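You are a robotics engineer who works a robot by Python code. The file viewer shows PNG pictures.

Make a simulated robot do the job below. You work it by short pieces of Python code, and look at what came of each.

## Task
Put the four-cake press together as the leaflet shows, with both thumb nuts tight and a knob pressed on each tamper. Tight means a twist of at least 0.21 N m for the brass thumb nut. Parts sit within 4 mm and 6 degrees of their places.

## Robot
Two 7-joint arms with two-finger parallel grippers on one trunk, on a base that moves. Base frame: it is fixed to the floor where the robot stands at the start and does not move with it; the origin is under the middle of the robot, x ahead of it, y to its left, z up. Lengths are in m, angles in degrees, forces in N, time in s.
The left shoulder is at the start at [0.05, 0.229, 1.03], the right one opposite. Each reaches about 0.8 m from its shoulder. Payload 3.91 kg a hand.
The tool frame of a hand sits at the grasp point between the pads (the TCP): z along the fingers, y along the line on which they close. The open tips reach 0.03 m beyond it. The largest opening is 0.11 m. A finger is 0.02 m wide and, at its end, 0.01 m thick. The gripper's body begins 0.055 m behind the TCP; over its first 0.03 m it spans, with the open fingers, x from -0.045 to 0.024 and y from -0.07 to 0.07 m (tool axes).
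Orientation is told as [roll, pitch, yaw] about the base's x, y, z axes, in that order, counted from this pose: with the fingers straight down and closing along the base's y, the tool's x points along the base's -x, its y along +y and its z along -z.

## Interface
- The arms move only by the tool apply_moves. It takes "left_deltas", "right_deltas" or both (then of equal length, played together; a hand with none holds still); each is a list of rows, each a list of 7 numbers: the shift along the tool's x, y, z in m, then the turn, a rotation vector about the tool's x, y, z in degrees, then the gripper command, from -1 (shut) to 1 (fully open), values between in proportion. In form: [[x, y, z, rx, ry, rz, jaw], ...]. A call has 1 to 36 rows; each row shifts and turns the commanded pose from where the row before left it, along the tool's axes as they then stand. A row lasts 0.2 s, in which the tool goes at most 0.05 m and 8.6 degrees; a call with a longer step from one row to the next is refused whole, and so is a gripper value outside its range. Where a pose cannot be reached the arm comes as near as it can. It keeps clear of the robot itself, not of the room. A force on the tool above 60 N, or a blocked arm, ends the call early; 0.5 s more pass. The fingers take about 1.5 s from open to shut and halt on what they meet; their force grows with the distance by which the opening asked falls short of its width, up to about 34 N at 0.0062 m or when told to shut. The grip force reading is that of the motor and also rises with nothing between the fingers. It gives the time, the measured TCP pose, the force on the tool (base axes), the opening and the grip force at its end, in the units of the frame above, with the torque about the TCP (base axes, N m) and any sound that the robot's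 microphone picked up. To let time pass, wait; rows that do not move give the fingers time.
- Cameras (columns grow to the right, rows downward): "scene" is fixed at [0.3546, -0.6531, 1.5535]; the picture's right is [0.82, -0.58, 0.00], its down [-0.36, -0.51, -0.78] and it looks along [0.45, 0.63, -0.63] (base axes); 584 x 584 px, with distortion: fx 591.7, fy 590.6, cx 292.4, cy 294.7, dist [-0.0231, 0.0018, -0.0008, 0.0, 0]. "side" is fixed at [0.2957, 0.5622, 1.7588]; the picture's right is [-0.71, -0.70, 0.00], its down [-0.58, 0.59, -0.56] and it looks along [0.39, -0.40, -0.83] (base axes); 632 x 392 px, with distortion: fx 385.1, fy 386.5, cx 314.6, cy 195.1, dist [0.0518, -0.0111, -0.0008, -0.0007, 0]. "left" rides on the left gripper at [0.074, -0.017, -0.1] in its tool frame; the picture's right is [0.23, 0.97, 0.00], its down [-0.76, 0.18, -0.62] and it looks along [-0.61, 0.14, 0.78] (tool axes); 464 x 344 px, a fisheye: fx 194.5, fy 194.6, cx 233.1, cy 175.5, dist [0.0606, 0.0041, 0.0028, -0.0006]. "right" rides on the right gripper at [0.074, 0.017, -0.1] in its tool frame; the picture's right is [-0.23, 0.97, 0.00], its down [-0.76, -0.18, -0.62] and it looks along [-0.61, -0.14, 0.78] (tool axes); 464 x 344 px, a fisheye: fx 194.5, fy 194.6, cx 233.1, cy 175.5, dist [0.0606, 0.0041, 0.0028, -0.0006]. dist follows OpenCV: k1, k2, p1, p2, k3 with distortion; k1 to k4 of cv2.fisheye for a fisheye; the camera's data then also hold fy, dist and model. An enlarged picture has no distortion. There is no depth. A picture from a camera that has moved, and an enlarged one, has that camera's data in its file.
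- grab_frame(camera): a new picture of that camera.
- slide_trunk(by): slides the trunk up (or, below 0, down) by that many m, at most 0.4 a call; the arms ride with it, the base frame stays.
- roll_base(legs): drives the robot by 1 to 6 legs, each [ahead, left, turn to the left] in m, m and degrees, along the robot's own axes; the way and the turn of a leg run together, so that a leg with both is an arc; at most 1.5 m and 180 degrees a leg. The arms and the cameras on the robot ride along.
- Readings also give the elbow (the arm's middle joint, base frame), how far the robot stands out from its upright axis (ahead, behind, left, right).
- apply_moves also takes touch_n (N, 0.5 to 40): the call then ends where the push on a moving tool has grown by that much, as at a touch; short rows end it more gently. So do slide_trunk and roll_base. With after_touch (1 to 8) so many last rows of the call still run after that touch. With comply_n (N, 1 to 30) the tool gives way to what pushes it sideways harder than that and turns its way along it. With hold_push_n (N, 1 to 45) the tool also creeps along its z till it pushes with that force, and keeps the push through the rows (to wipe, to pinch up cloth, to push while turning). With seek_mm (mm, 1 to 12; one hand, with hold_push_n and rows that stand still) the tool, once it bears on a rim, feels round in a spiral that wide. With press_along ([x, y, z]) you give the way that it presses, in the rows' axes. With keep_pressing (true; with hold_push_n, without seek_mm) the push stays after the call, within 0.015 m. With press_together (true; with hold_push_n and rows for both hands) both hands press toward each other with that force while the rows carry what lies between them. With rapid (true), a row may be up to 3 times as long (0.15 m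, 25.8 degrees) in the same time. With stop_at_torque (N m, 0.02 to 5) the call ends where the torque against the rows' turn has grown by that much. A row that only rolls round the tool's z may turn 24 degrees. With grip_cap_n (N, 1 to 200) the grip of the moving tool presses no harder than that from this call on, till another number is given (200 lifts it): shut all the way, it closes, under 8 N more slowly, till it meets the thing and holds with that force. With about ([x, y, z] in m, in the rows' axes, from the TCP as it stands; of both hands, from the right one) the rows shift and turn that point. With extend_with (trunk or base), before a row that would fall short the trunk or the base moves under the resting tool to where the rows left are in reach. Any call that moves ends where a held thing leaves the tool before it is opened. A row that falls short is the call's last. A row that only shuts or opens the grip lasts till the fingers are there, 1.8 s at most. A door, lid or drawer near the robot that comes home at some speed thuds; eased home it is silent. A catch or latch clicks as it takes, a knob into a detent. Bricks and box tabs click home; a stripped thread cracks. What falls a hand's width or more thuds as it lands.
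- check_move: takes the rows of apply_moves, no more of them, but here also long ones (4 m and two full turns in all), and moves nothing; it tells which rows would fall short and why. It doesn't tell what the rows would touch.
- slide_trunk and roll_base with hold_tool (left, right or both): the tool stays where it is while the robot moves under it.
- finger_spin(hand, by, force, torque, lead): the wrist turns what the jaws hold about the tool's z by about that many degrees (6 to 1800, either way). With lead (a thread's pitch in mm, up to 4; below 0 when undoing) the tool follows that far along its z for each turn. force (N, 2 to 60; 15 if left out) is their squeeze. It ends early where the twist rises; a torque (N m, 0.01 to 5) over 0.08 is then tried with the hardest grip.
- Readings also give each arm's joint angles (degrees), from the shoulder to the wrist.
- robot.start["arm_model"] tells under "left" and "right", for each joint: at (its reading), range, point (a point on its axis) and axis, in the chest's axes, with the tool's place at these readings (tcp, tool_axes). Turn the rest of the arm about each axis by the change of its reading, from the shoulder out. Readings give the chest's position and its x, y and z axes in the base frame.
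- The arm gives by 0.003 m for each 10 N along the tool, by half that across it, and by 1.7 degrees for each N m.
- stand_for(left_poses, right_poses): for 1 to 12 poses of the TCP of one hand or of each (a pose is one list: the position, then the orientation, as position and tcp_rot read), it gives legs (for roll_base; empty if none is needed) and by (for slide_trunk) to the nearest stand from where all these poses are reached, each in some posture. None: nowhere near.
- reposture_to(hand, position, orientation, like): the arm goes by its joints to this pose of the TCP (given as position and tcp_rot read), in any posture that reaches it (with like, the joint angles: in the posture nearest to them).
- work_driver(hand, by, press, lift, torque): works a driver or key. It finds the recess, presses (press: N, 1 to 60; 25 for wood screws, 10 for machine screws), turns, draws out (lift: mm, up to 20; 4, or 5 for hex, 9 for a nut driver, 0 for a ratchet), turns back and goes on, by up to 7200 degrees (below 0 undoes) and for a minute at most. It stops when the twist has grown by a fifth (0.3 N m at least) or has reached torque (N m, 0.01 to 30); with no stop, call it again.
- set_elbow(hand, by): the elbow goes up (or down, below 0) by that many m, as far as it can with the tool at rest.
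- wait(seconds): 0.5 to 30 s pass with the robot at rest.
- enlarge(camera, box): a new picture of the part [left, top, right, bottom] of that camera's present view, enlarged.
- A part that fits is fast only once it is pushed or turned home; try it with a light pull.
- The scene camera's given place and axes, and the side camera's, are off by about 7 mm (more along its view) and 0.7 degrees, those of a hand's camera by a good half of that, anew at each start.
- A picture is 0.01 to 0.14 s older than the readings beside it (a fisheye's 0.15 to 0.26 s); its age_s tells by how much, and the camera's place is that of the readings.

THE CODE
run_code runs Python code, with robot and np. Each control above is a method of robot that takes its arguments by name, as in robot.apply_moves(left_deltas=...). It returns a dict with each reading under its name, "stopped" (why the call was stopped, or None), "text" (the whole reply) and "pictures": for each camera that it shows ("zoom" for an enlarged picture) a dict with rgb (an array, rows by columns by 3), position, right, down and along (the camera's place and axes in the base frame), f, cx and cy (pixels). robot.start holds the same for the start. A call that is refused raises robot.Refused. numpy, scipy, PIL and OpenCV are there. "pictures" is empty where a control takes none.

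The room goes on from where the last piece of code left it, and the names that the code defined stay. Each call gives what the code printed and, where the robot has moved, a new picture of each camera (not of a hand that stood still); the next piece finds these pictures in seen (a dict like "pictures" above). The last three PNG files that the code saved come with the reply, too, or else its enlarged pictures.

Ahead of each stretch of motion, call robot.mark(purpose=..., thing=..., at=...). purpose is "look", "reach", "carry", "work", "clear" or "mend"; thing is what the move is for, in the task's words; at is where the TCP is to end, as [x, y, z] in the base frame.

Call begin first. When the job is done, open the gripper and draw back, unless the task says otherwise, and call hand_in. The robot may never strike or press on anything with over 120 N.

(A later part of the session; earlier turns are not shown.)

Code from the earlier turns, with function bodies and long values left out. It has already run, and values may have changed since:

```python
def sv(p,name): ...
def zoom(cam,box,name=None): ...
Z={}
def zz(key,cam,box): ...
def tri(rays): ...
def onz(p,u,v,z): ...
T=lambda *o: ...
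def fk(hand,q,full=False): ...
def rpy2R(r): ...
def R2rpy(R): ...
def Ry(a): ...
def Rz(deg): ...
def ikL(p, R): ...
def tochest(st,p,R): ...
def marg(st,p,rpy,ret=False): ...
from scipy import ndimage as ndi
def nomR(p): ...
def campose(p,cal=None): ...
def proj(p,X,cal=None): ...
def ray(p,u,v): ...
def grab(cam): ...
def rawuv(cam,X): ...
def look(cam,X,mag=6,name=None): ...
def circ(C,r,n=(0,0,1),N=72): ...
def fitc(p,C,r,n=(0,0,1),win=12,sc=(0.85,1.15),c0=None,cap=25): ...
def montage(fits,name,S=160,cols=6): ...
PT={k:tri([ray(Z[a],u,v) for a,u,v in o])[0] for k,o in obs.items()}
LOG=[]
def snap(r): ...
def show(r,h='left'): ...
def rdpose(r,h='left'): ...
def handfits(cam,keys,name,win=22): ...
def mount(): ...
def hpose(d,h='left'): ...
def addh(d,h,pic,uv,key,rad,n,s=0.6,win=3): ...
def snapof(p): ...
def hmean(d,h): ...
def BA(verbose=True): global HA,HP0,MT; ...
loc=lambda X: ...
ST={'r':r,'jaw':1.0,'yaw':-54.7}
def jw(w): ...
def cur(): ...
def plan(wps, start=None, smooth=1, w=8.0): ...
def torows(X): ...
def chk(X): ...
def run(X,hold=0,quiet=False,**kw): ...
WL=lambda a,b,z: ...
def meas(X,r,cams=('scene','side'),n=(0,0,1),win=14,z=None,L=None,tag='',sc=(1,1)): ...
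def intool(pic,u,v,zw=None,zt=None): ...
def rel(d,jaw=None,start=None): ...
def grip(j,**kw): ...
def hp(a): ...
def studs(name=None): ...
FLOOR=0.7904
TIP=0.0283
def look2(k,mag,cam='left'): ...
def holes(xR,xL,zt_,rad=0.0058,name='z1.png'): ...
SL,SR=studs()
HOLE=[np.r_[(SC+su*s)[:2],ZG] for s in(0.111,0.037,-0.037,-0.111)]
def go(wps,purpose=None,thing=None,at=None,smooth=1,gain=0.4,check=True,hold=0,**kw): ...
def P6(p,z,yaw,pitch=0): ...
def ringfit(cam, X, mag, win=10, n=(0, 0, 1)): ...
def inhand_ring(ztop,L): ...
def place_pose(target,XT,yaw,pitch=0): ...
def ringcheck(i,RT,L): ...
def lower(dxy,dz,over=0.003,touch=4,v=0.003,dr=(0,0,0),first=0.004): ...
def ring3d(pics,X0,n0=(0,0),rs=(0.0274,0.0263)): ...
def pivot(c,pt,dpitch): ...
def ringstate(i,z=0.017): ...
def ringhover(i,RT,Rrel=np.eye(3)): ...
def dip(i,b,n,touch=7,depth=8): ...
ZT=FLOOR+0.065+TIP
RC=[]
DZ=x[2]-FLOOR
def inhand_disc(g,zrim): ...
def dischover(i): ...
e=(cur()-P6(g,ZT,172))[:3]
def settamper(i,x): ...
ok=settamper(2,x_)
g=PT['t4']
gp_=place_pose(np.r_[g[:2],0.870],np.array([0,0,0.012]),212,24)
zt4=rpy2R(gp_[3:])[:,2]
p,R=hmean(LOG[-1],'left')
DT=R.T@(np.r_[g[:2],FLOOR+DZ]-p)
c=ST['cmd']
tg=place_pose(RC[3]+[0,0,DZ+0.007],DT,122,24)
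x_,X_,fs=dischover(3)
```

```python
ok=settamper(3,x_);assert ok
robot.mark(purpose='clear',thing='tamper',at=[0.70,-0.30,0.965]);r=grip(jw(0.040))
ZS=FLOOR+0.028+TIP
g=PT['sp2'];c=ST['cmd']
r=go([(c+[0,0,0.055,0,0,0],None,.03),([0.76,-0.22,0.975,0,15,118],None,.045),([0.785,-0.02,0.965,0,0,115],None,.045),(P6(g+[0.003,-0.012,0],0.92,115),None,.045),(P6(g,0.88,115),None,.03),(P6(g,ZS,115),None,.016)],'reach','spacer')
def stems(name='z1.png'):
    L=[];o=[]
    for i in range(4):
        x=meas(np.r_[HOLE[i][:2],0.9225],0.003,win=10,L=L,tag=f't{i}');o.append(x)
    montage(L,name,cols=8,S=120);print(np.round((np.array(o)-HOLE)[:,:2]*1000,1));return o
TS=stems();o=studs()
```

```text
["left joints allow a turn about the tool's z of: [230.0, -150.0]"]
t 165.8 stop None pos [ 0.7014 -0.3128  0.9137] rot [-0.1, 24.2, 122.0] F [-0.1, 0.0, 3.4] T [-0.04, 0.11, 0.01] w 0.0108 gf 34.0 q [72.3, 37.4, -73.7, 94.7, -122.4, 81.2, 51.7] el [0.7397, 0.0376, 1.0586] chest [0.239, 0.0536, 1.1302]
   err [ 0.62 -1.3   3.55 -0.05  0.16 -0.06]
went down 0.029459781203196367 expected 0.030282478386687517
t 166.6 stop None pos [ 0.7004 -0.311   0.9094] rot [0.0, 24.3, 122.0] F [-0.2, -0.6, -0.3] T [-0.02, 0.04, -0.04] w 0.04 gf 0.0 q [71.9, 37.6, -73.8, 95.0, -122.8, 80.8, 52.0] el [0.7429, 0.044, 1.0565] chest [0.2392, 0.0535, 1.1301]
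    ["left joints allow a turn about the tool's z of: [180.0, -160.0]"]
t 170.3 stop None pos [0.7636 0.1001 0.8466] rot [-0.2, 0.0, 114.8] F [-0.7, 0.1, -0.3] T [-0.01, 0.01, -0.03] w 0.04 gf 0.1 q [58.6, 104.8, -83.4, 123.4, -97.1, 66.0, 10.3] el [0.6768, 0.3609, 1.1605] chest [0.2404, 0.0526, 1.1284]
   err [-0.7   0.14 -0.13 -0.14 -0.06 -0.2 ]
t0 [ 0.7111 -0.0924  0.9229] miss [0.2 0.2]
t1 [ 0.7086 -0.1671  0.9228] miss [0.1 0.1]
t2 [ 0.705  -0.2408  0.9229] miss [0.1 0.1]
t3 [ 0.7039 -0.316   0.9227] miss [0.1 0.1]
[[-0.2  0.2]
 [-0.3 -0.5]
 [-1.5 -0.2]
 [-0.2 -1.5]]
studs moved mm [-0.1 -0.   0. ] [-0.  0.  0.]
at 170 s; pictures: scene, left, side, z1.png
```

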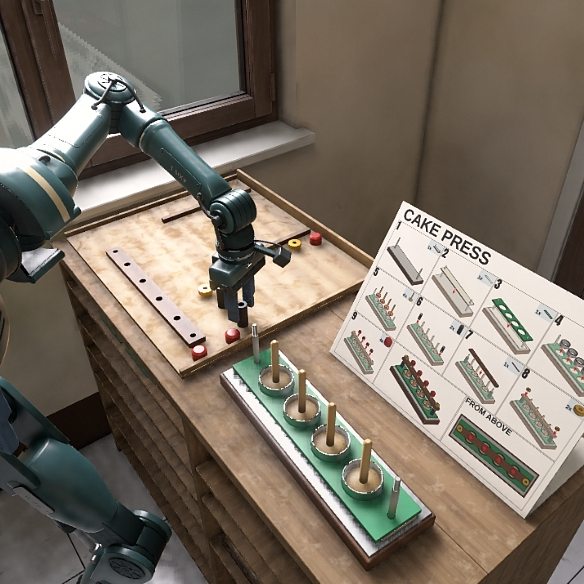

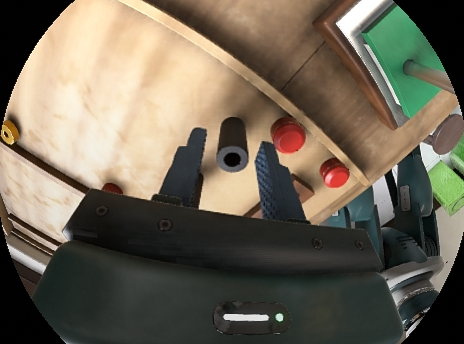

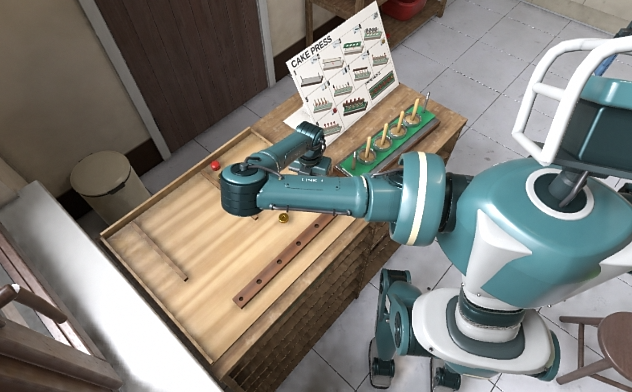

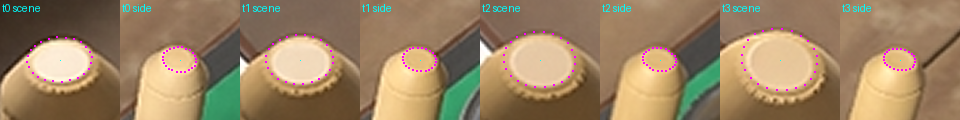

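```python
r=grip(-1)
def inhand_top(g,rad,mag=6,win=16,name='z3.png'):
    f=fitc(look('left',g,mag),g,rad,win=win,sc=(0.92,1.08));p,R=hpose(LOG[-1]);x=onz(f['p'],*f['uv'],g[2]);p2,R2=hmean(LOG[-1],'left');montage([('hand',f)],name,S=220)
    print('in tool',R.T@(x-p),'by reading',R2.T@(g-p2),'r',round(f['r']*1000,2));return R.T@(x-p),R2.T@rpy2R([0,0,cur()[5]])
XT,Rrel=inhand_top(g,0.0057);XB=XT*[1,0,1]+Rrel[:,2]*0.050
c=ST['cmd'];tg=place_pose(SL+[0,0,0.007],XB,100)
r=go([(P6(c,0.875,c[5]),None,.02),([0.762,0.06,0.965,0,0,110],None,.04),(P6(tg+[0.012,0.012,0,0,0,0],0.992,100),None,.035),(P6(tg,0.985,100),None,.015),(tg,None,.010)],'carry','spacer',at=[tg[0],tg[1],0.885])
def gradimgs(p,s=1.0):
    img=p['rgb'].astype(float);return [ndi.gaussian_filter(img[...,k],s,order=(0,1)) for k in range(3)],[ndi.gaussian_filter(img[...,k],s,order=(1,0)) for k in range(3)]
def cyl_edges(p,B,n,rad,h0,h1,arc=True):
    o,_=campose(p);v=o-B;v-=n*(v@n);v/=np.linalg.norm(v);w=np.cross(n,v);S=[]
    if arc:
        t=np.linspace(-1.35,1.35,31);S.append(B+rad*(np.outer(np.cos(t),v)+np.outer(np.sin(t),w)))
    for s in(1,-1): S.append(B+s*rad*w+np.outer(np.linspace(h0,h1,16),n))
    P=[];N=[]
    for s in S:
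        e=proj(p,s);tg_=np.gradient(e,axis=0);nr=np.c_[tg_[:,1],-tg_[:,0]];P.append(e);N.append(nr/np.linalg.norm(nr,axis=1)[:,None])
    return np.vstack(P),np.vstack(N)
def cylfit(p,B,n,rad,h0,h1,win=18,radfit=False):
    gx,gy=gradimgs(p);best=(-1,)
    for rr in (rad*np.linspace(0.94,1.06,9) if radfit else [rad]):
        P,N=cyl_edges(p,B,n,rr,h0,h1);b=np.zeros(2)
        for st,w in((1,win),(0.2,1)):
            g_=np.arange(-w,w+1e-6,st);D=np.stack(np.meshgrid(g_,g_),-1).reshape(-1,1,2)+b;Q=P+D;cc=[Q[...,1],Q[...,0]]
            v=np.sqrt(sum((ndi.map_coordinates(gx[k],cc,order=1)*N[:,0]+ndi.map_coordinates(gy[k],cc,order=1)*N[:,1])**2 for k in range(3))/3)
            v=np.sqrt(np.minimum(v,40)).mean(1);b=D[v.argmax(),0]
        if v.max()>best[0]: best=(v.max(),b,P,rr)
    q,b,P,rr=best;return dict(p=p,uv=proj(p,B)+b,el=np.repeat(P+b,2,0),r=rr,q=q)
def cylhover(XB,Rrel,S,rad,h0,h1,cams=('scene','side'),radfit=True):
    p,R=hmean(LOG[-1],'left');B=p+R@XB;n=-(R@Rrel)[:,2];fs=[cylfit(look(cm,B,8),B,n,rad,h0,h1,radfit=radfit) for cm in cams]
    montage(list(zip(cams,fs)),'z1.png',S=330)
    x,e=tri([ray(f['p'],*f['uv']) for f in fs]) if len(fs)>1 else (onz(fs[0]['p'],*fs[0]['uv'],B[2]),[0])
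    print('pred',np.round((B-S)*1000,1),'tri',np.round((x-S)*1000,1),np.round(e[0]*1000,1),[(np.round((onz(f['p'],*f['uv'],B[2])-S)*1000,1)[:2].tolist(),round(f['r']*1000,2),round(f['q'],2)) for f in fs]);return x,B,fs
x_,B_,fs=cylhover(XB,Rrel,SL,0.0105,0.002,0.024)
```

```text
t 171.0 stop None pos [0.7636 0.1001 0.8465] rot [-0.2, 0.0, 114.8] F [0.0, -0.3, 0.6] T [-0.01, 0.0, 0.0] w 0.0197 gf 33.9 q [58.6, 104.7, -83.4, 123.4, -97.1, 66.0, 10.3] el [0.6768, 0.3609, 1.1605] chest [0.2404, 0.0526, 1.1284]
in tool [ 0.001  -0.0002  0.006 ] by reading [ 0.0005 -0.0006  0.006 ] r 5.92
    ["left joints allow a turn about the tool's z of: [190.0, -150.0]"]
t 173.5 stop None pos [ 0.7136 -0.0312  0.9748] rot [0.1, 0.1, 100.1] F [0.5, 0.6, 0.0] T [-0.02, 0.0, 0.02] w 0.0196 gf 34.2 q [71.6, 81.0, -62.9, 125.8, -87.1, 98.7, 19.2] el [0.741, 0.266, 1.1196] chest [0.2399, 0.0529, 1.1304]
   err [-0.08 -0.76  0.63  0.1   0.13  0.04]
pred [-0.2 -0.9  7.6] tri [ 0.9 -0.7  8.2] 0.0 [([1.3, -0.1], np.float64(10.97), np.float64(5.48)), ([1.2, -1.2], np.float64(10.82), np.float64(4.18))]
at 173 s; pictures: scene, left, side, z3.png, z1.png
```

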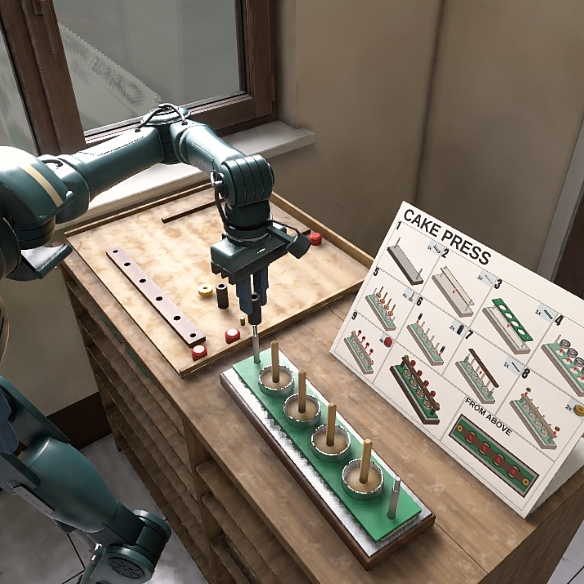

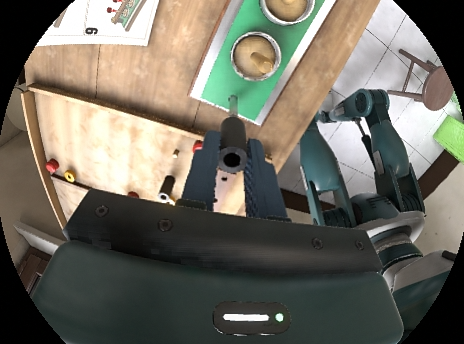

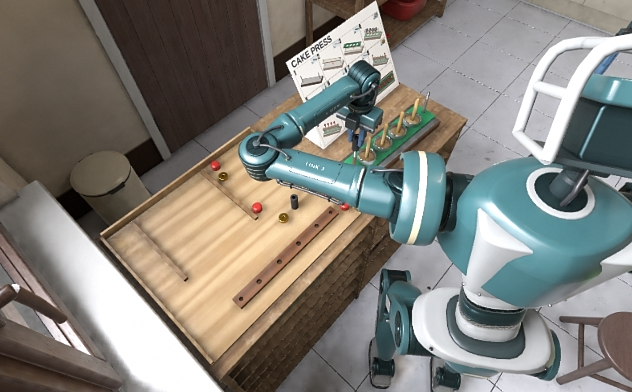

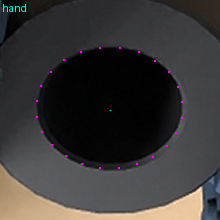

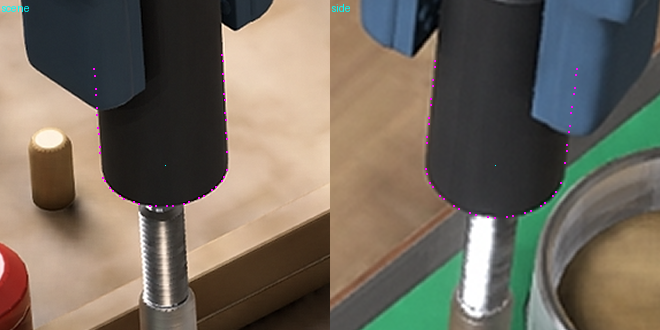

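```python
def setspacer(x,S):
    z0=cur()[2];dz=x[2]-0.8285
    c=ST['cmd'].copy();c1=c+np.r_[(S-x)[:2],-0.004,0,0,0];c2=c1.copy();c2[2]=c[2]-dz+0.004;c3=c1.copy();c3[2]=c[2]-dz-0.003
    r=go([(c1,None,.003),(c2,None,.005),(c3,None,.002)],smooth=0,check=False,gain=0.2,touch_n=6);print('went down',z0-cur()[2],'expected',dz);return abs(z0-cur()[2]-dz)<0.0025
ok=setspacer(x_,SL)
```

```text
["left joints allow a turn about the tool's z of: [190.0, -150.0]", "stopped in row 22 (left hand): the force on the tool changed by as much as was asked; the commanded pose now lies on the row's line, as far along as the tool got"]
t 178.6 stop stopped in row 22 (left hand): the force on the tool changed by as much as was asked; the commanded pose now lies on the row's line, as far along as the tool got pos [ 0.7145 -0.0306  0.8849] rot [0.0, 0.1, 100.0] F [0.2, 0.0, 1.0] T [0.03, 0.0, -0.03] w 0.0196 gf 33.6 q [60.3, 81.0, -69.9, 125.4, -99.0, 84.9, 18.8] el [0.7408, 0.269, 1.1038] chest [0.2399, 0.0528, 1.1303]
   err [ 1.93  0.05 -0.02  0.01  0.06 -0.05]
went down 0.09087857810114841 expected 0.09146784761316429
at 179 s; pictures: scene, left, side
```

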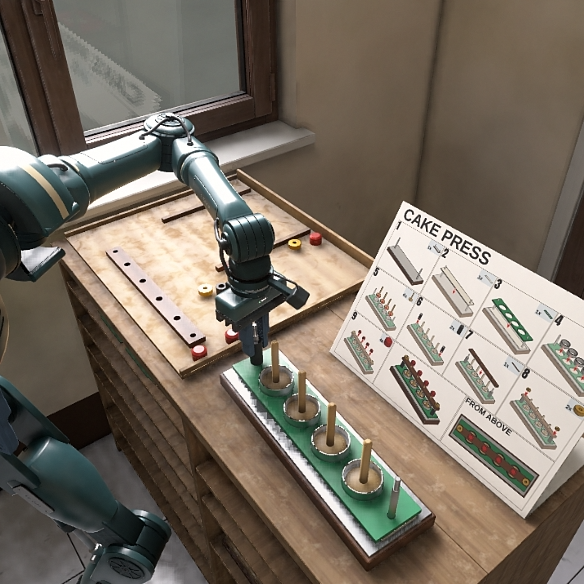

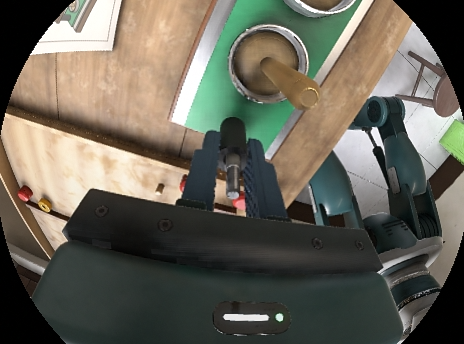

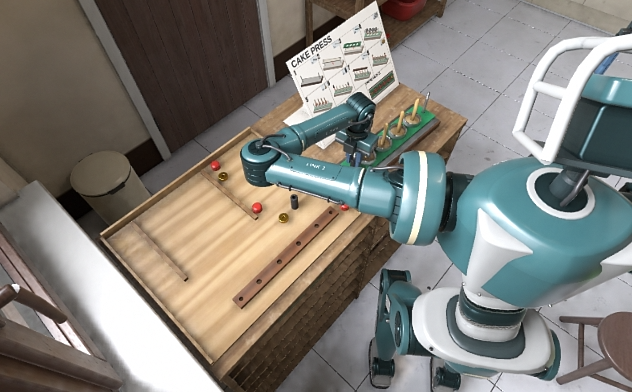

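```python
robot.mark(purpose='clear',thing='spacer',at=[0.713,-0.031,0.955]);r=grip(jw(0.040))
g=PT['sp1'];c=ST['cmd']
r=go([(P6(c,0.955,c[5]),None,.035),([0.745,0.05,0.955,0,0,110],None,.045),(P6(g+[0,-0.012,0],0.915,125),None,.045),(P6(g,0.88,125),None,.03),(P6(g,ZS,125),None,.016)],'reach','spacer')
assert np.abs((cur()-P6(g,ZS,125))[:3]).max()<0.004
r=grip(-1);XT,Rrel=inhand_top(g,0.0059);XB=XT*[1,0,1]+Rrel[:,2]*0.050
SL,SR=studs()
c=ST['cmd'];tg=place_pose(SR+[0,0,0.007],XB,100)
r=go([(P6(c,0.88,c[5]),None,.018),([0.785,0.10,0.96,0,0,120],None,.04),([0.785,-0.15,0.99,0,0,108],None,.045),(P6(tg+[0.015,0.015,0,0,0,0],0.992,100),None,.04),(P6(tg,0.985,100),None,.015),(tg,None,.010)],'carry','spacer',at=[tg[0],tg[1],0.885])
x_,B_,fs=cylhover(XB,Rrel,SR,0.0109,0.002,0.024)
```

```text
t 179.3 stop None pos [ 0.7145 -0.0305  0.8849] rot [0.0, 0.0, 100.0] F [0.3, -0.3, -0.1] T [0.01, 0.01, 0.01] w 0.0403 gf 0.1 q [60.3, 81.0, -69.9, 125.4, -99.0, 84.9, 18.8] el [0.7408, 0.269, 1.1038] chest [0.2399, 0.0528, 1.1304]
    ["left joints allow a turn about the tool's z of: [180.0, -160.0]"]
t 182.0 stop None pos [0.7623 0.1698 0.8478] rot [0.1, -0.1, 125.0] F [-0.2, -0.1, -0.3] T [-0.01, 0.01, 0.03] w 0.0403 gf 0.0 q [60.4, 116.3, -90.9, 124.0, -94.9, 60.0, 8.8] el [0.6294, 0.3941, 1.1885] chest [0.2399, 0.0528, 1.1301]
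   err [-0.28 -0.15  0.86  0.08 -0.12  0.02]
t 182.7 stop None pos [0.7622 0.1699 0.8477] rot [0.1, -0.1, 125.0] F [-0.4, 0.2, 0.1] T [0.01, -0.02, -0.03] w 0.0205 gf 34.2 q [60.4, 116.3, -90.9, 124.1, -95.0, 60.0, 8.8] el [0.6294, 0.3941, 1.1885] chest [0.2399, 0.0528, 1.1301]
in tool [ 0.0011 -0.0002  0.0067] by reading [ 0.0001 -0.0003  0.007 ] r 5.73
studs moved mm [-0. -0.  0.] [-0.  0.  0.]
    ["left joints allow a turn about the tool's z of: [180.0, -160.0]"]
t 187.1 stop None pos [ 0.7035 -0.3742  0.9742] rot [-0.2, -0.1, 100.1] F [0.2, -0.5, -0.1] T [-0.01, 0.0, -0.02] w 0.0205 gf 34.4 q [87.9, 12.9, -76.4, 47.4, -100.7, 98.4, 8.4] el [0.6736, -0.0801, 1.1245] chest [0.2401, 0.0523, 1.1311]
   err [ 1.19 -0.11 -0.69 -0.24 -0.13  0.1 ]
pred [1.4 0.1 6.3] tri [1.3 1.6 5.6] 0.1 [([0.8, 1.3], np.float64(10.9), np.float64(4.27)), ([1.0, 2.3], np.float64(10.9), np.float64(5.17))]
at 187 s; pictures: scene, left, side, z3.png, z1.png
```

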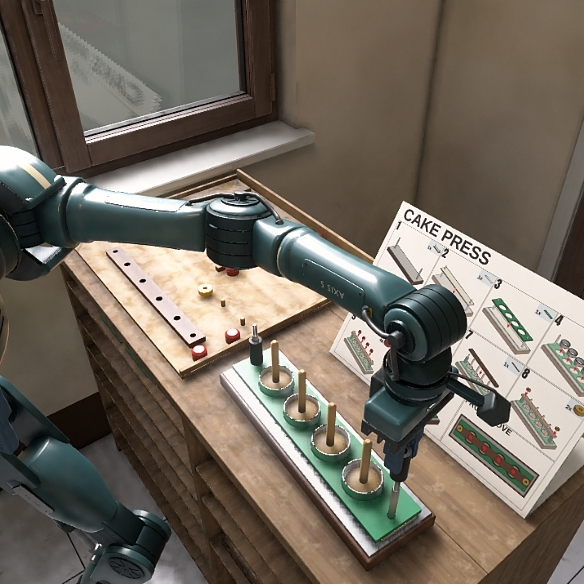

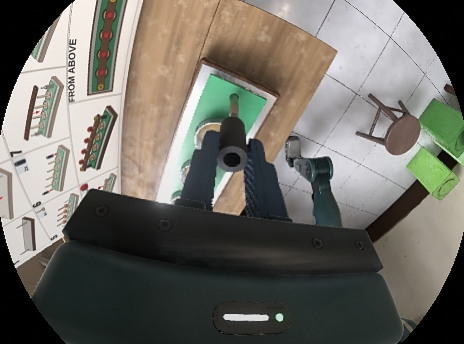

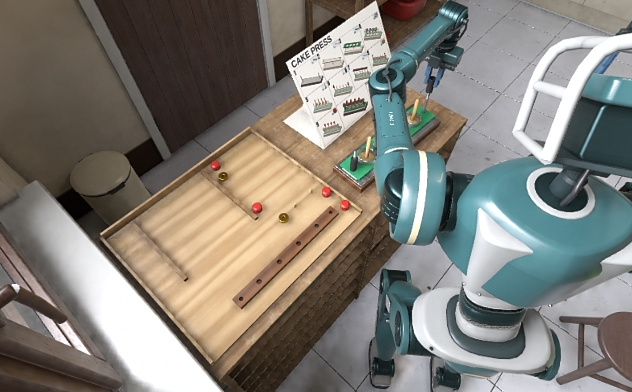

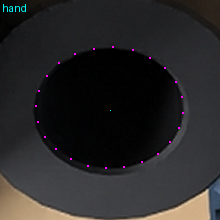

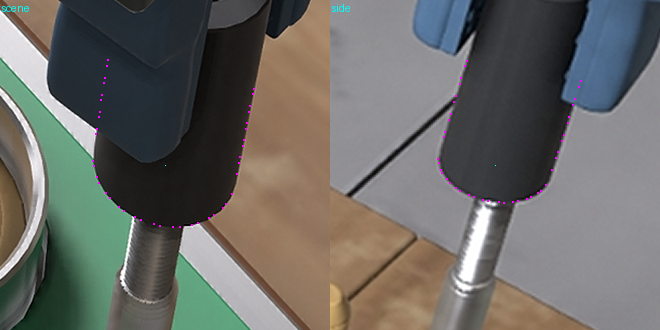

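```python
def setspacer(x,S):
    z0=cur()[2];dz=x[2]-0.8285
    c=ST['cmd'].copy();c1=c+np.r_[(S-x)[:2],-0.003,0,0,0];c2=c1.copy();c2[2]=c[2]-dz+0.004;c3=c1.copy();c3[2]=c[2]-dz-0.003
    r=go([(c1,None,.0025),(c2,None,.005),(c3,None,.002)],smooth=0,check=False,gain=0.2,touch_n=6);print('went down',z0-cur()[2],'expected',dz);return abs(z0-cur()[2]-dz)<0.0025
ok=setspacer(x_,SR)
L=[];BL=meas(PT['bar_L'],0.0056,L=L,tag='bL',win=8);BR=meas(PT['bar_R'],0.0056,L=L,tag='bR',win=8);montage(L,'z1.png');print(BL-PT['bar_L'],BR-PT['bar_R'])
```

```text
["left joints allow a turn about the tool's z of: [180.0, -170.0]", "stopped in row 22 (left hand): the force on the tool changed by as much as was asked; the commanded pose now lies on the row's line, as far along as the tool got"]
t 192.3 stop stopped in row 22 (left hand): the force on the tool changed by as much as was asked; the commanded pose now lies on the row's line, as far along as the tool got pos [ 0.7011 -0.3745  0.8841] rot [-0.2, -0.1, 100.1] F [-0.2, 0.5, 0.4] T [-0.01, -0.01, -0.01] w 0.0205 gf 34.1 q [80.1, 12.2, -79.1, 45.8, -103.2, 89.7, 7.7] el [0.67, -0.077, 1.081] chest [0.24, 0.0523, 1.131]
   err [ 0.21  0.51 -0.02 -0.13 -0.01  0.08]
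went down 0.0901822407898536 expected 0.08906862317633779
bL [0.6572 0.4596 0.8005] miss [1.2 1.2]
bR [0.6674 0.1162 0.8027] miss [0. 0.]
[-0.0005 -0.0002 -0.0021] [-0.     -0.      0.0001]
at 192 s; pictures: scene, left, side, z1.png
```

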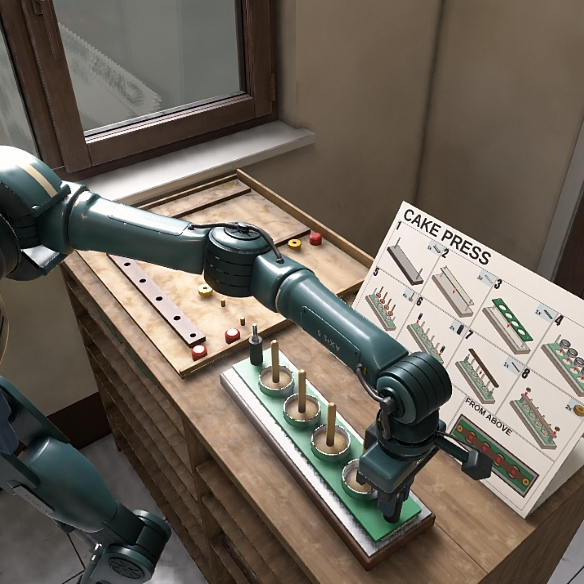

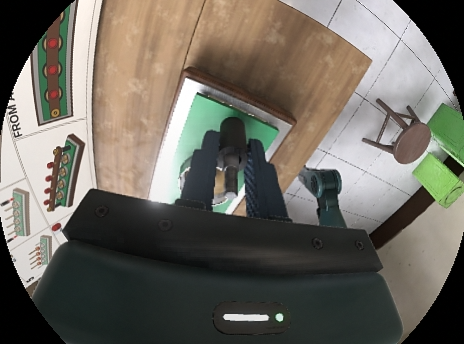

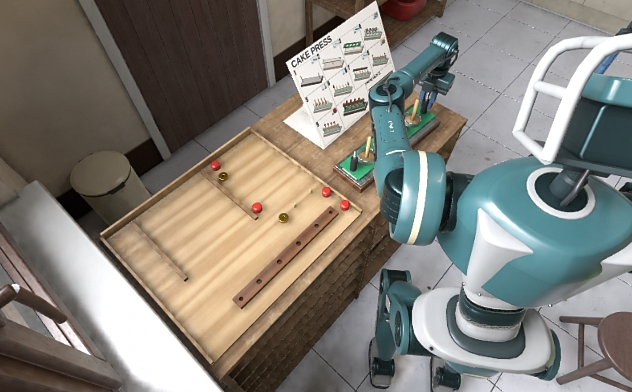

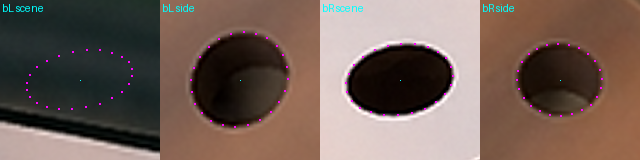

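```python
assert ok
robot.mark(purpose='clear',thing='spacer',at=[0.702,-0.375,0.965]);r=grip(jw(0.048))
BL,BR=PT['bar_L'],PT['bar_R'];bu=(BL-BR)*[1,1,0];bu/=np.linalg.norm(bu);by=np.degrees(np.arctan2(bu[1],bu[0]));g=(BL+BR)/2;ZB=FLOOR+0.002+TIP;c=ST['cmd'];print(g,by)
r=go([(P6(c,0.965,c[5]),None,.035),([0.755,-0.25,0.975,0,0,100],None,.045),([0.775,0.02,0.955,0,0,96],None,.045),([0.72,0.22,0.89,0,0,93],None,.045),(P6(g+[0.002,-0.003,0],0.862,by),None,.035),(P6(g,0.845,by),None,.015),(P6(g,ZB+0.001,by),None,.010)],'reach','bar')
```

```text
t 193.0 stop None pos [ 0.7011 -0.3745  0.884 ] rot [-0.2, -0.1, 100.1] F [0.1, 1.1, -0.5] T [0.02, 0.04, -0.02] w 0.0484 gf 0.3 q [80.1, 12.2, -79.1, 45.9, -103.2, 89.7, 7.7] el [0.67, -0.077, 1.081] chest [0.24, 0.0523, 1.131]
[0.6625 0.288  0.8026] 91.61986846435153
    ["left joints allow a turn about the tool's z of: [210.0, -210.0]"]
t 198.2 stop None pos [0.6636 0.2886 0.8229] rot [0.0, -0.2, 91.7] F [0.7, -1.3, -0.3] T [-0.06, -0.01, -0.01] w 0.0484 gf 0.1 q [55.2, 137.6, -112.8, 133.0, -103.8, 38.9, -37.0] el [0.5341, 0.4198, 1.2486] chest [0.2403, 0.0525, 1.1322]
   err [ 0.52  1.4   1.84  0.09 -0.14  0.03]
at 198 s; pictures: scene, left, side
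```

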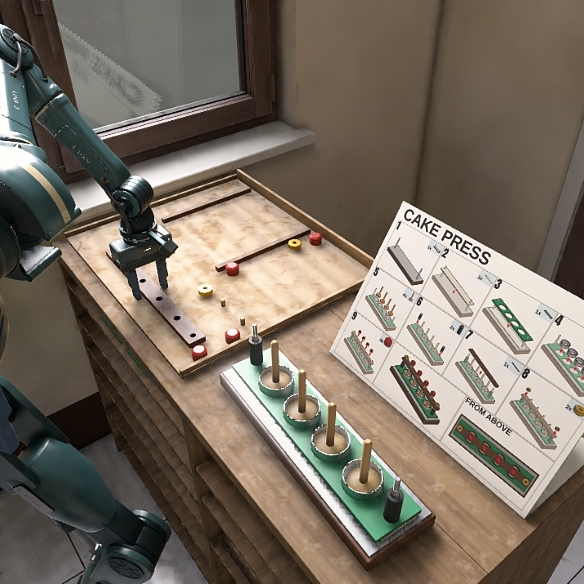

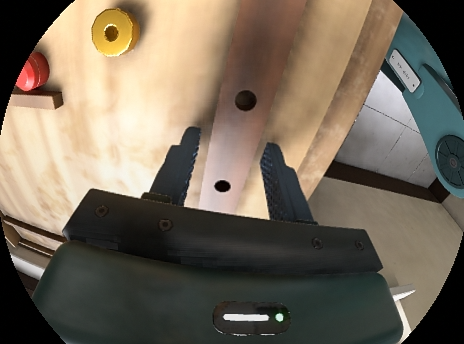

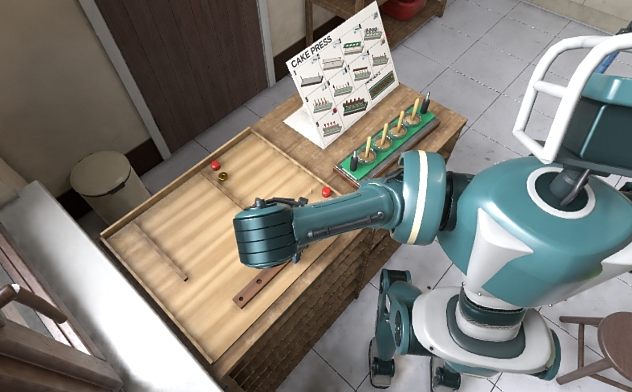

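```python
TS=stems('z2.png');SL,SR=studs()
r=grip(-1);p,R=hmean(LOG[-1],'left');L=[]
b=meas(BR,0.0056,('scene',),L=L,tag='R');a=meas(BL,0.0056,('side',),L=L,tag='L');print(R.T@(a-p),R.T@(b-p))
for k in('bar2','bar3'):
    f=fitc(look('left',PT[k]),PT[k],0.0069,win=14,sc=(1,1));L.append((k,f));pp,RR=hpose(LOG[-1]);print(k,RR.T@(onz(f['p'],*f['uv'],PT[k][2])-pp))
montage(L,'z3.png')
BT=R.T@((a+b)/2-p);su=(SL-SR)*[1,1,0];su/=np.linalg.norm(su);sy=np.degrees(np.arctan2(su[1],su[0]));SC=(SL+SR)/2
m=cur();c=ST['cmd'];tg=place_pose(np.r_[SC[:2],0.9229+0.007+0.012],BT*[1,0,1],sy,m[4]);tg[3]=m[3];print(tg)
r=go([(P6(c,0.85,c[5]),None,.015),([0.70,0.265,0.90,0,0,91.5],None,.035),([0.76,0.18,0.965,0,0,91],None,.04),([0.77,0.03,0.985,0,0,90],None,.045),([0.72,-0.16,0.985,0,0,88.5],None,.04),(tg+[0,0,0.014,0,0,0],None,.02),(tg,None,.010)],'carry','bar',at=[tg[0],tg[1],0.911])
hR,hL=holes(BT[0]+0.172,BT[0]-0.172,BT[2],0.0056)
```

```text
t0 [ 0.7111 -0.0924  0.9229] miss [0.1 0.1]
t1 [ 0.7085 -0.167   0.9228] miss [0.1 0.1]
t2 [ 0.7049 -0.2407  0.9229] miss [0. 0.]
t3 [ 0.704  -0.316   0.9227] miss [0.1 0.1]
[[-0.2  0.2]
 [-0.4 -0.4]
 [-1.6 -0.2]
 [-0.1 -1.5]]
studs moved mm [ 0. -0.  0.] [-0. -0.  0.]
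t 199.0 stop None pos [0.6635 0.2886 0.8231] rot [0.0, -0.1, 91.7] F [-0.5, -0.2, 0.4] T [-0.01, -0.01, 0.02] w 0.0332 gf 34.0 q [55.3, 137.7, -112.8, 133.0, -103.8, 39.0, -37.1] el [0.5341, 0.4198, 1.2486] chest [0.2402, 0.0526, 1.1321]
R [0.6676 0.1163 0.8026]
L [0.6578 0.4597 0.8026]
[-0.1704  0.0003  0.0213] [0.1732 0.0004 0.0208]
bar2 [-0.0374  0.0001  0.0217]
bar3 [0.0376 0.0003 0.0216]
[ 0.7077 -0.2022  0.963   0.0701 -0.0858 88.1453]
    ["left joints allow a turn about the tool's z of: [180.0, -160.0]"]
t 203.4 stop None pos [ 0.7073 -0.2018  0.9631] rot [0.1, 0.2, 88.1] F [0.3, 0.0, -1.0] T [0.0, -0.01, -0.01] w 0.0332 gf 34.0 q [78.5, 47.3, -69.7, 98.6, -96.0, 102.6, 12.2] el [0.7585, 0.0851, 1.0882] chest [0.2403, 0.0532, 1.1273]
   err [-0.86  0.62  0.62  0.08  0.24 -0.01]
R [ 0.7007 -0.3749  0.9437] miss [0. 0.]
dR [-1.4  0.5 31.8] dL [-0.7  0.5 30.8] in tool [0.1733 0.0005 0.0203] [-0.1705 -0.0002  0.0206]
at 203 s; pictures: scene, left, side, z2.png, z3.png, z1.png
```

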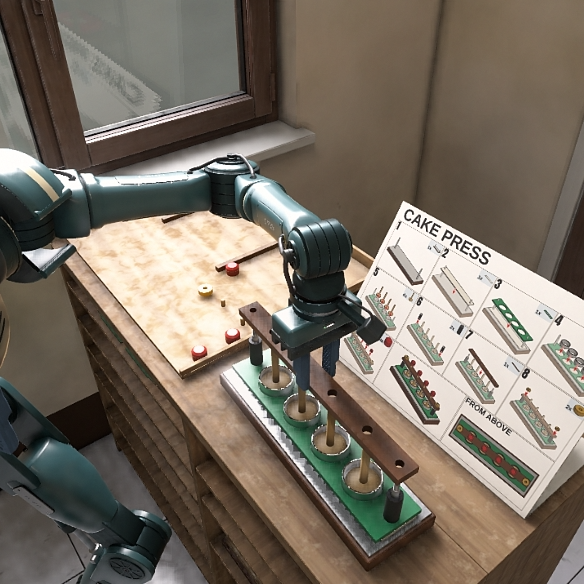

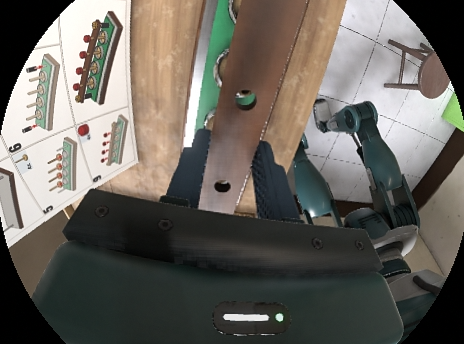

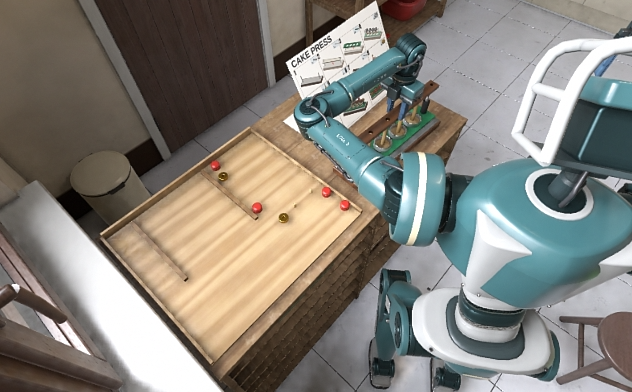

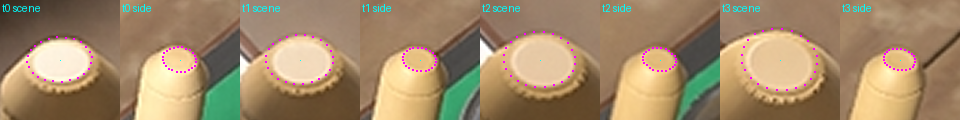

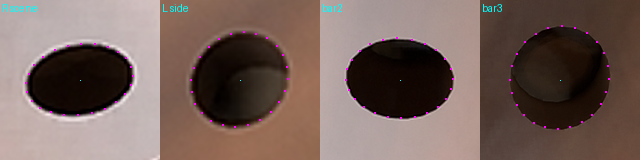

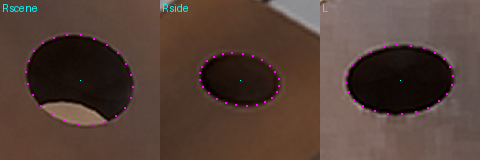

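```python
c=ST['cmd'].copy();z0=cur()[2];c1=c+[0.0007,-0.0009,-0.005,0,-0.15,0.12];c2=c1.copy();c2[2]=c[2]-0.016;c3=c1.copy();c3[2]=c[2]-0.048;c4=c1.copy();c4[2]=c[2]-0.056
r=go([(c1,None,.003),(c2,None,.0025),(c3,None,.004),(c4,None,.002)],smooth=0,check=False,gain=0.2,touch_n=6);print('went down',z0-cur()[2])
look('scene',SR+[0,0.04,-0.03],4,'z2.png');look('scene',SL+[0,-0.04,-0.03],4,'z3.png');
```

```text
["left joints allow a turn about the tool's z of: [180.0, -160.0]", "stopped in row 19 (left hand): the force on the tool changed by as much as was asked; the commanded pose now lies on the row's line, as far along as the tool got"]
t 208.1 stop stopped in row 19 (left hand): the force on the tool changed by as much as was asked; the commanded pose now lies on the row's line, as far along as the tool got pos [ 0.7085 -0.2031  0.9108] rot [0.1, 0.0, 88.2] F [-0.9, 1.1, 1.0] T [0.02, -0.02, 0.04] w 0.0332 gf 33.9 q [73.2, 47.4, -72.1, 98.0, -100.4, 96.8, 11.2] el [0.7553, 0.0888, 1.0683] chest [0.2402, 0.0533, 1.1272]
   err [-0.34 -0.09 -0.01  0.01  0.09 -0.09]
went down 0.052577382483671276
at 208 s; pictures: scene, left, side, z2.png, z3.png
```

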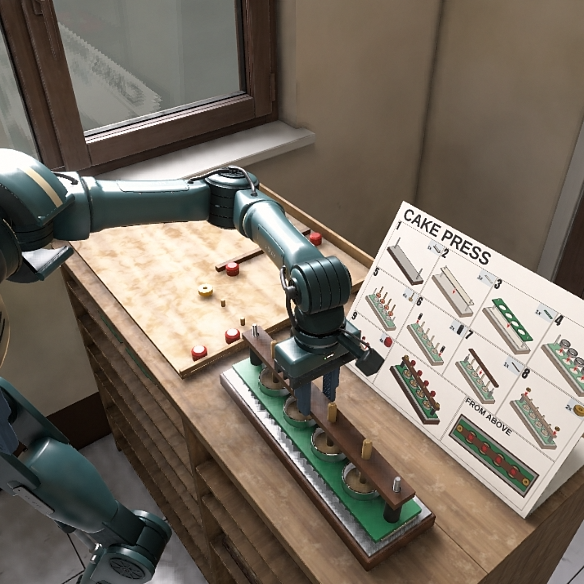

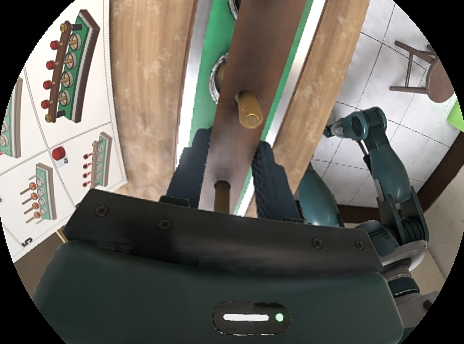

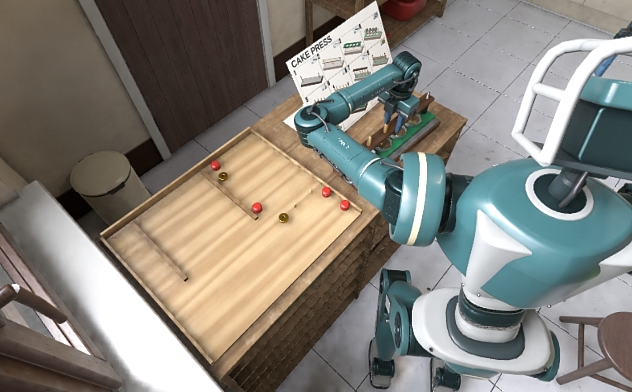

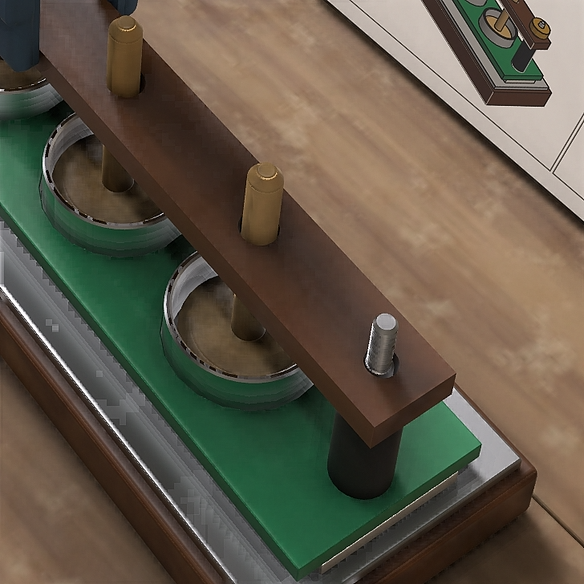

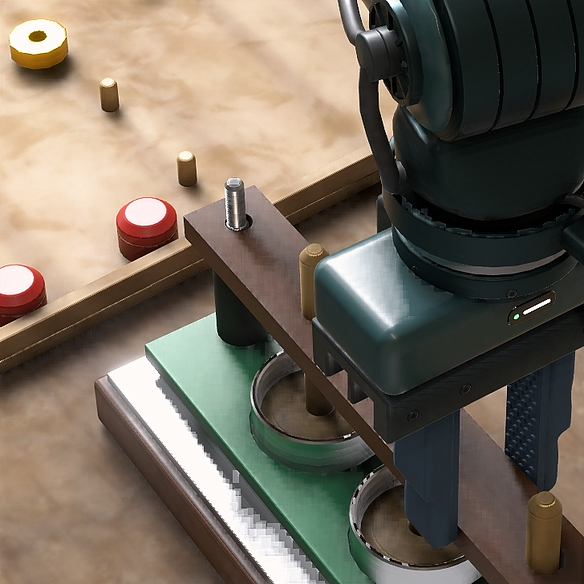

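```python
Z['n1']=look('scene',PT['nut1']-[0,0,0.006],14,'z1.png');Z['n2']=look('side',PT['nut1']-[0,0,0.006],14,'z2.png');Z['th']=look('scene',SR-[0,0,0.01],14,'z3.png')
print(proj(Z['n1'],[PT['nut1']-[0,0,d] for d in(0,0.005,0.01,0.015)]),proj(Z['th'],[SR-[0,0,d] for d in(0,0.005,0.01,0.015,0.02)]))
f=fitc(Z['n1'],PT['nut1'],0.0142,win=5);print(f['r'],onz(f['p'],*f['uv'],PT['nut1'][2])-PT['nut1'])
```

```text
[[285.5696 257.1029]
 [289.0432 284.6562]
 [292.4986 312.0657]
 [295.9361 339.3326]] [[303.5302 223.0583]
 [297.5975 255.8209]
 [291.7156 288.3022]
 [285.8841 320.5059]
 [280.1022 352.4354]]
0.014089703738809682 [-0.0001 -0.0002  0.    ]
at 208 s; pictures: z1.png, z2.png, z3.png
```

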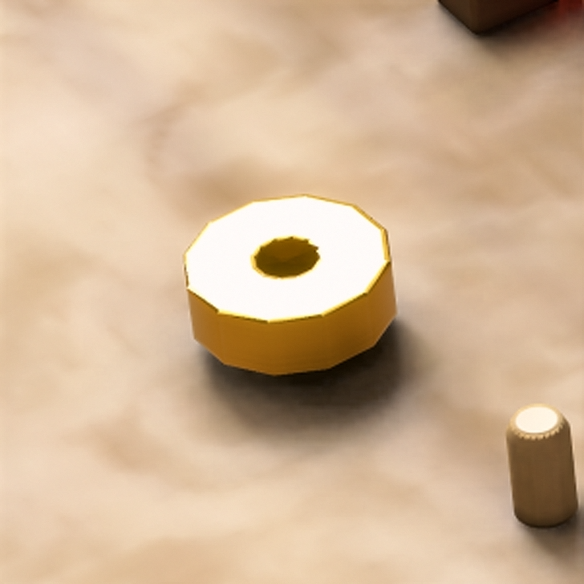

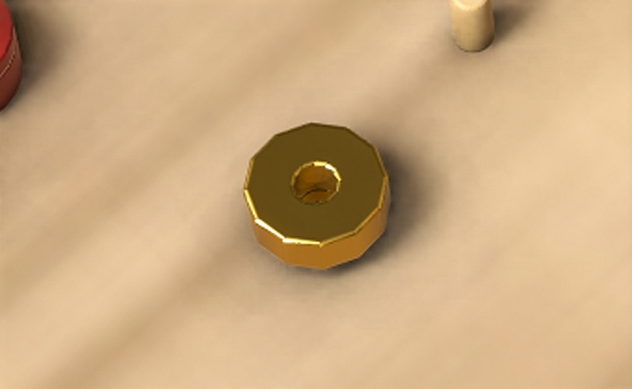

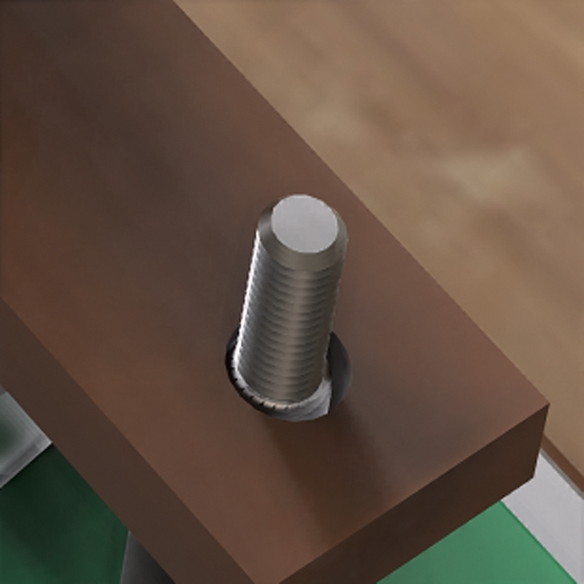

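```python
def nutangle(g,cam='scene',mag=10):
    p=look(cam,g,mag);gx,gy=gradimgs(p);best=(-1,)
    for a in np.arange(0,30,1.0):
      for rr in(0.0142,0.0145):
        V=g+rr*np.c_[np.cos(np.radians(a+30*np.arange(13))),np.sin(np.radians(a+30*np.arange(13))),np.zeros(13)];e=proj(p,V);s=np.linspace(.1,.9,7)[:,None,None]
        P=(e[:-1]*(1-s)+e[1:]*s);t=e[1:]-e[:-1];N=np.c_[t[:,1],-t[:,0]];N/=np.linalg.norm(N,axis=1)[:,None]
        for du in(-1,0,1):
          for dv in(-1,0,1):
            cc=[P[...,1]+dv,P[...,0]+du];v=np.sqrt(sum((ndi.map_coordinates(gx[k],cc,order=1)*N[:,0]+ndi.map_coordinates(gy[k],cc,order=1)*N[:,1])**2 for k in range(3))).mean()
            if v>best[0]: best=(v,a,rr)
    return best
v=[(186,257),(305,196),(391,262),(320,314),(267,321),(220,311)];print([round(np.degrees(np.arctan2(*(onz(Z['n1'],a,b,PT['nut1'][2])-PT['nut1'])[1::-1]))%30,1) for a,b in v])
a1=nutangle(PT['nut1']);a2=nutangle(PT['nut2']);print(a1,a2,nutangle(PT['nut2'],'side'))
ny=a1[1]+15+30*round((210-a1[1]-15)/30);print(ny)
robot.mark(purpose='clear',thing='bar',at=[0.708,-0.203,0.965]);r=grip(jw(0.046))
ZN=0.797+TIP;g=PT['nut1'];c=ST['cmd']
r=go([(P6(c,0.965,c[5]),None,.03),([0.765,-0.08,0.972,0,0,118],None,.045),([0.775,0.10,0.935,0,0,165],None,.045),(P6(g+[0,-0.008,0],0.87,ny-3),None,.045),(P6(g,0.85,ny),None,.02),(P6(g,ZN,ny),None,.012)],'reach','thumb nut')
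TS=stems('z2.png');SL,SR=studs()
```

```text
[np.float64(23.9), np.float64(19.8), np.float64(19.8), np.float64(20.5), np.float64(20.8), np.float64(21.8)]
(np.float64(56.39512574300808), np.float64(23.0), 0.0145) (np.float64(1.2949593176380008), np.float64(7.0), 0.0145) (np.float64(48.887104644321674), np.float64(8.0), 0.0142)
218.0
t 208.6 stop None pos [ 0.7085 -0.2031  0.9108] rot [0.1, 0.0, 88.2] F [-0.1, -0.1, 0.4] T [0.06, -0.02, 0.01] w 0.0464 gf 0.0 q [73.2, 47.4, -72.1, 98.0, -100.4, 96.8, 11.2] el [0.7553, 0.0888, 1.0683] chest [0.2402, 0.0533, 1.1272]
    ["left joints allow a turn about the tool's z of: [260.0, -80.0]"]
t 213.4 stop None pos [0.7517 0.2233 0.8239] rot [0.0, 0.3, -142.2] F [-0.5, -0.1, -0.3] T [0.01, 0.03, -0.02] w 0.0464 gf 0.1 q [62.3, 122.9, -100.3, 123.4, -96.7, 53.7, 94.0] el [0.5984, 0.4098, 1.1937] chest [0.2399, 0.0522, 1.1257]
   err [-0.47 -0.26 -1.43  0.01  0.3  -0.18]
t0 [ 0.7111 -0.0927  0.9229] miss [0.2 0.2]
t1 [ 0.7085 -0.167   0.9228] miss [0.1 0.1]
t2 [ 0.7056 -0.2408  0.9229] miss [0. 0.]
t3 [ 0.7039 -0.3159  0.9227] miss [0.1 0.1]
[[-0.2 -0. ]
 [-0.4 -0.4]
 [-0.9 -0.2]
 [-0.3 -1.4]]
studs moved mm [0. 0. 0.] [-0. -0.  0.]
at 213 s; pictures: scene, left, side, z2.png
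```

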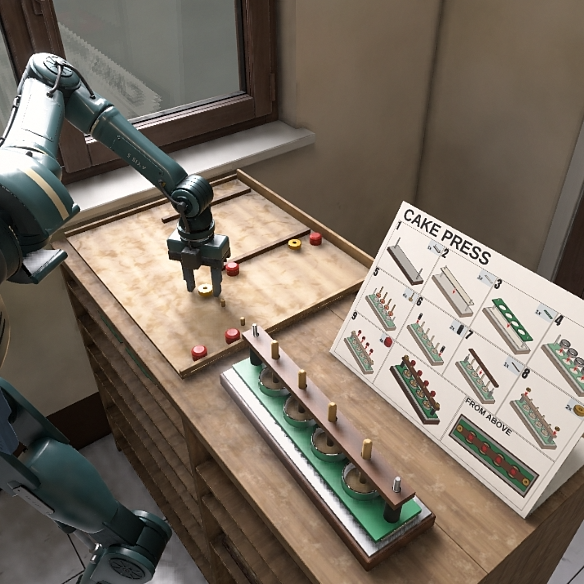

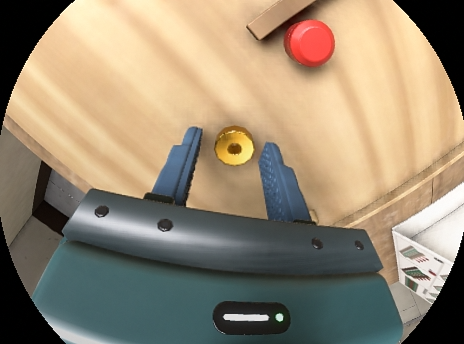

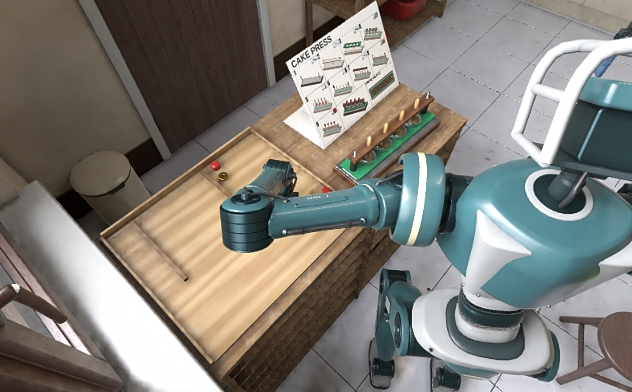

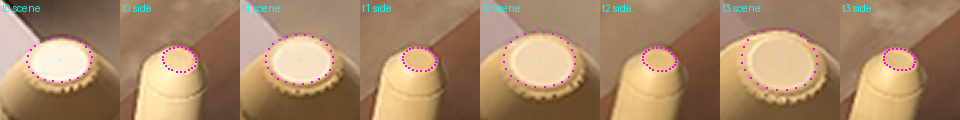

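```python
def nutfit(p,X,ang=None,n=(0,0,1),win=16):
    gx,gy=gradimgs(p,1.2);best=(-1,);n=np.array(n,float);ex=np.array([1,0,0])-n*n[0];ex/=np.linalg.norm(ex);ey=np.cross(n,ex)
    def sc(a,D):
        t=np.radians(a+30*np.arange(13));V=X+0.0143*(np.outer(np.cos(t),ex)+np.outer(np.sin(t),ey));e=proj(p,V);s=np.linspace(.15,.85,4)[:,None,None]
        P=(e[:-1]*(1-s)+e[1:]*s).reshape(-1,2);t=e[1:]-e[:-1];N=np.c_[t[:,1],-t[:,0]];N=np.tile(N/np.linalg.norm(N,axis=1)[:,None],(4,1))
        h=proj(p,circ(X,0.0045,n,24));tg_=np.roll(h,-1,0)-np.roll(h,1,0);hn=np.c_[tg_[:,1],-tg_[:,0]];P=np.vstack([P,h]);N=np.vstack([N,hn/np.linalg.norm(hn,axis=1)[:,None]])
        Q=P+D;cc=[Q[...,1],Q[...,0]];v=np.sqrt(sum((ndi.map_coordinates(gx[k],cc,order=1)*N[:,0]+ndi.map_coordinates(gy[k],cc,order=1)*N[:,1])**2 for k in range(3))/3)
        v=np.sqrt(np.minimum(v,30)).mean(1);i=v.argmax();return v[i],D[i,0],P,a
    grid=lambda w,st:np.stack(np.meshgrid(np.arange(-w,w+1e-6,st),np.arange(-w,w+1e-6,st)),-1).reshape(-1,1,2)
    b=max((sc(a,grid(win,1)) for a in (np.arange(0,30,3) if ang is None else [ang])),key=lambda x:x[0]);b=sc(b[3],grid(1,0.2)+b[1])
    return dict(p=p,uv=proj(p,X)+b[1],el=np.repeat(P_:=b[2]+b[1],2,0),q=b[0],ang=b[3])
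f=nutfit(look('left',g,6),g);pp,RR=hpose(LOG[-1]);x=onz(f['p'],*f['uv'],g[2]);p,R=hmean(LOG[-1],'left');print('cam',RR.T@(x-pp),'reading',R.T@(g-p),f['ang']);montage([('n',f)],'z1.png',S=330)
```

```text
cam [0.0021 0.0009 0.0184] reading [0.0004 0.0001 0.0184] 21
at 213 s; pictures: z1.png
```

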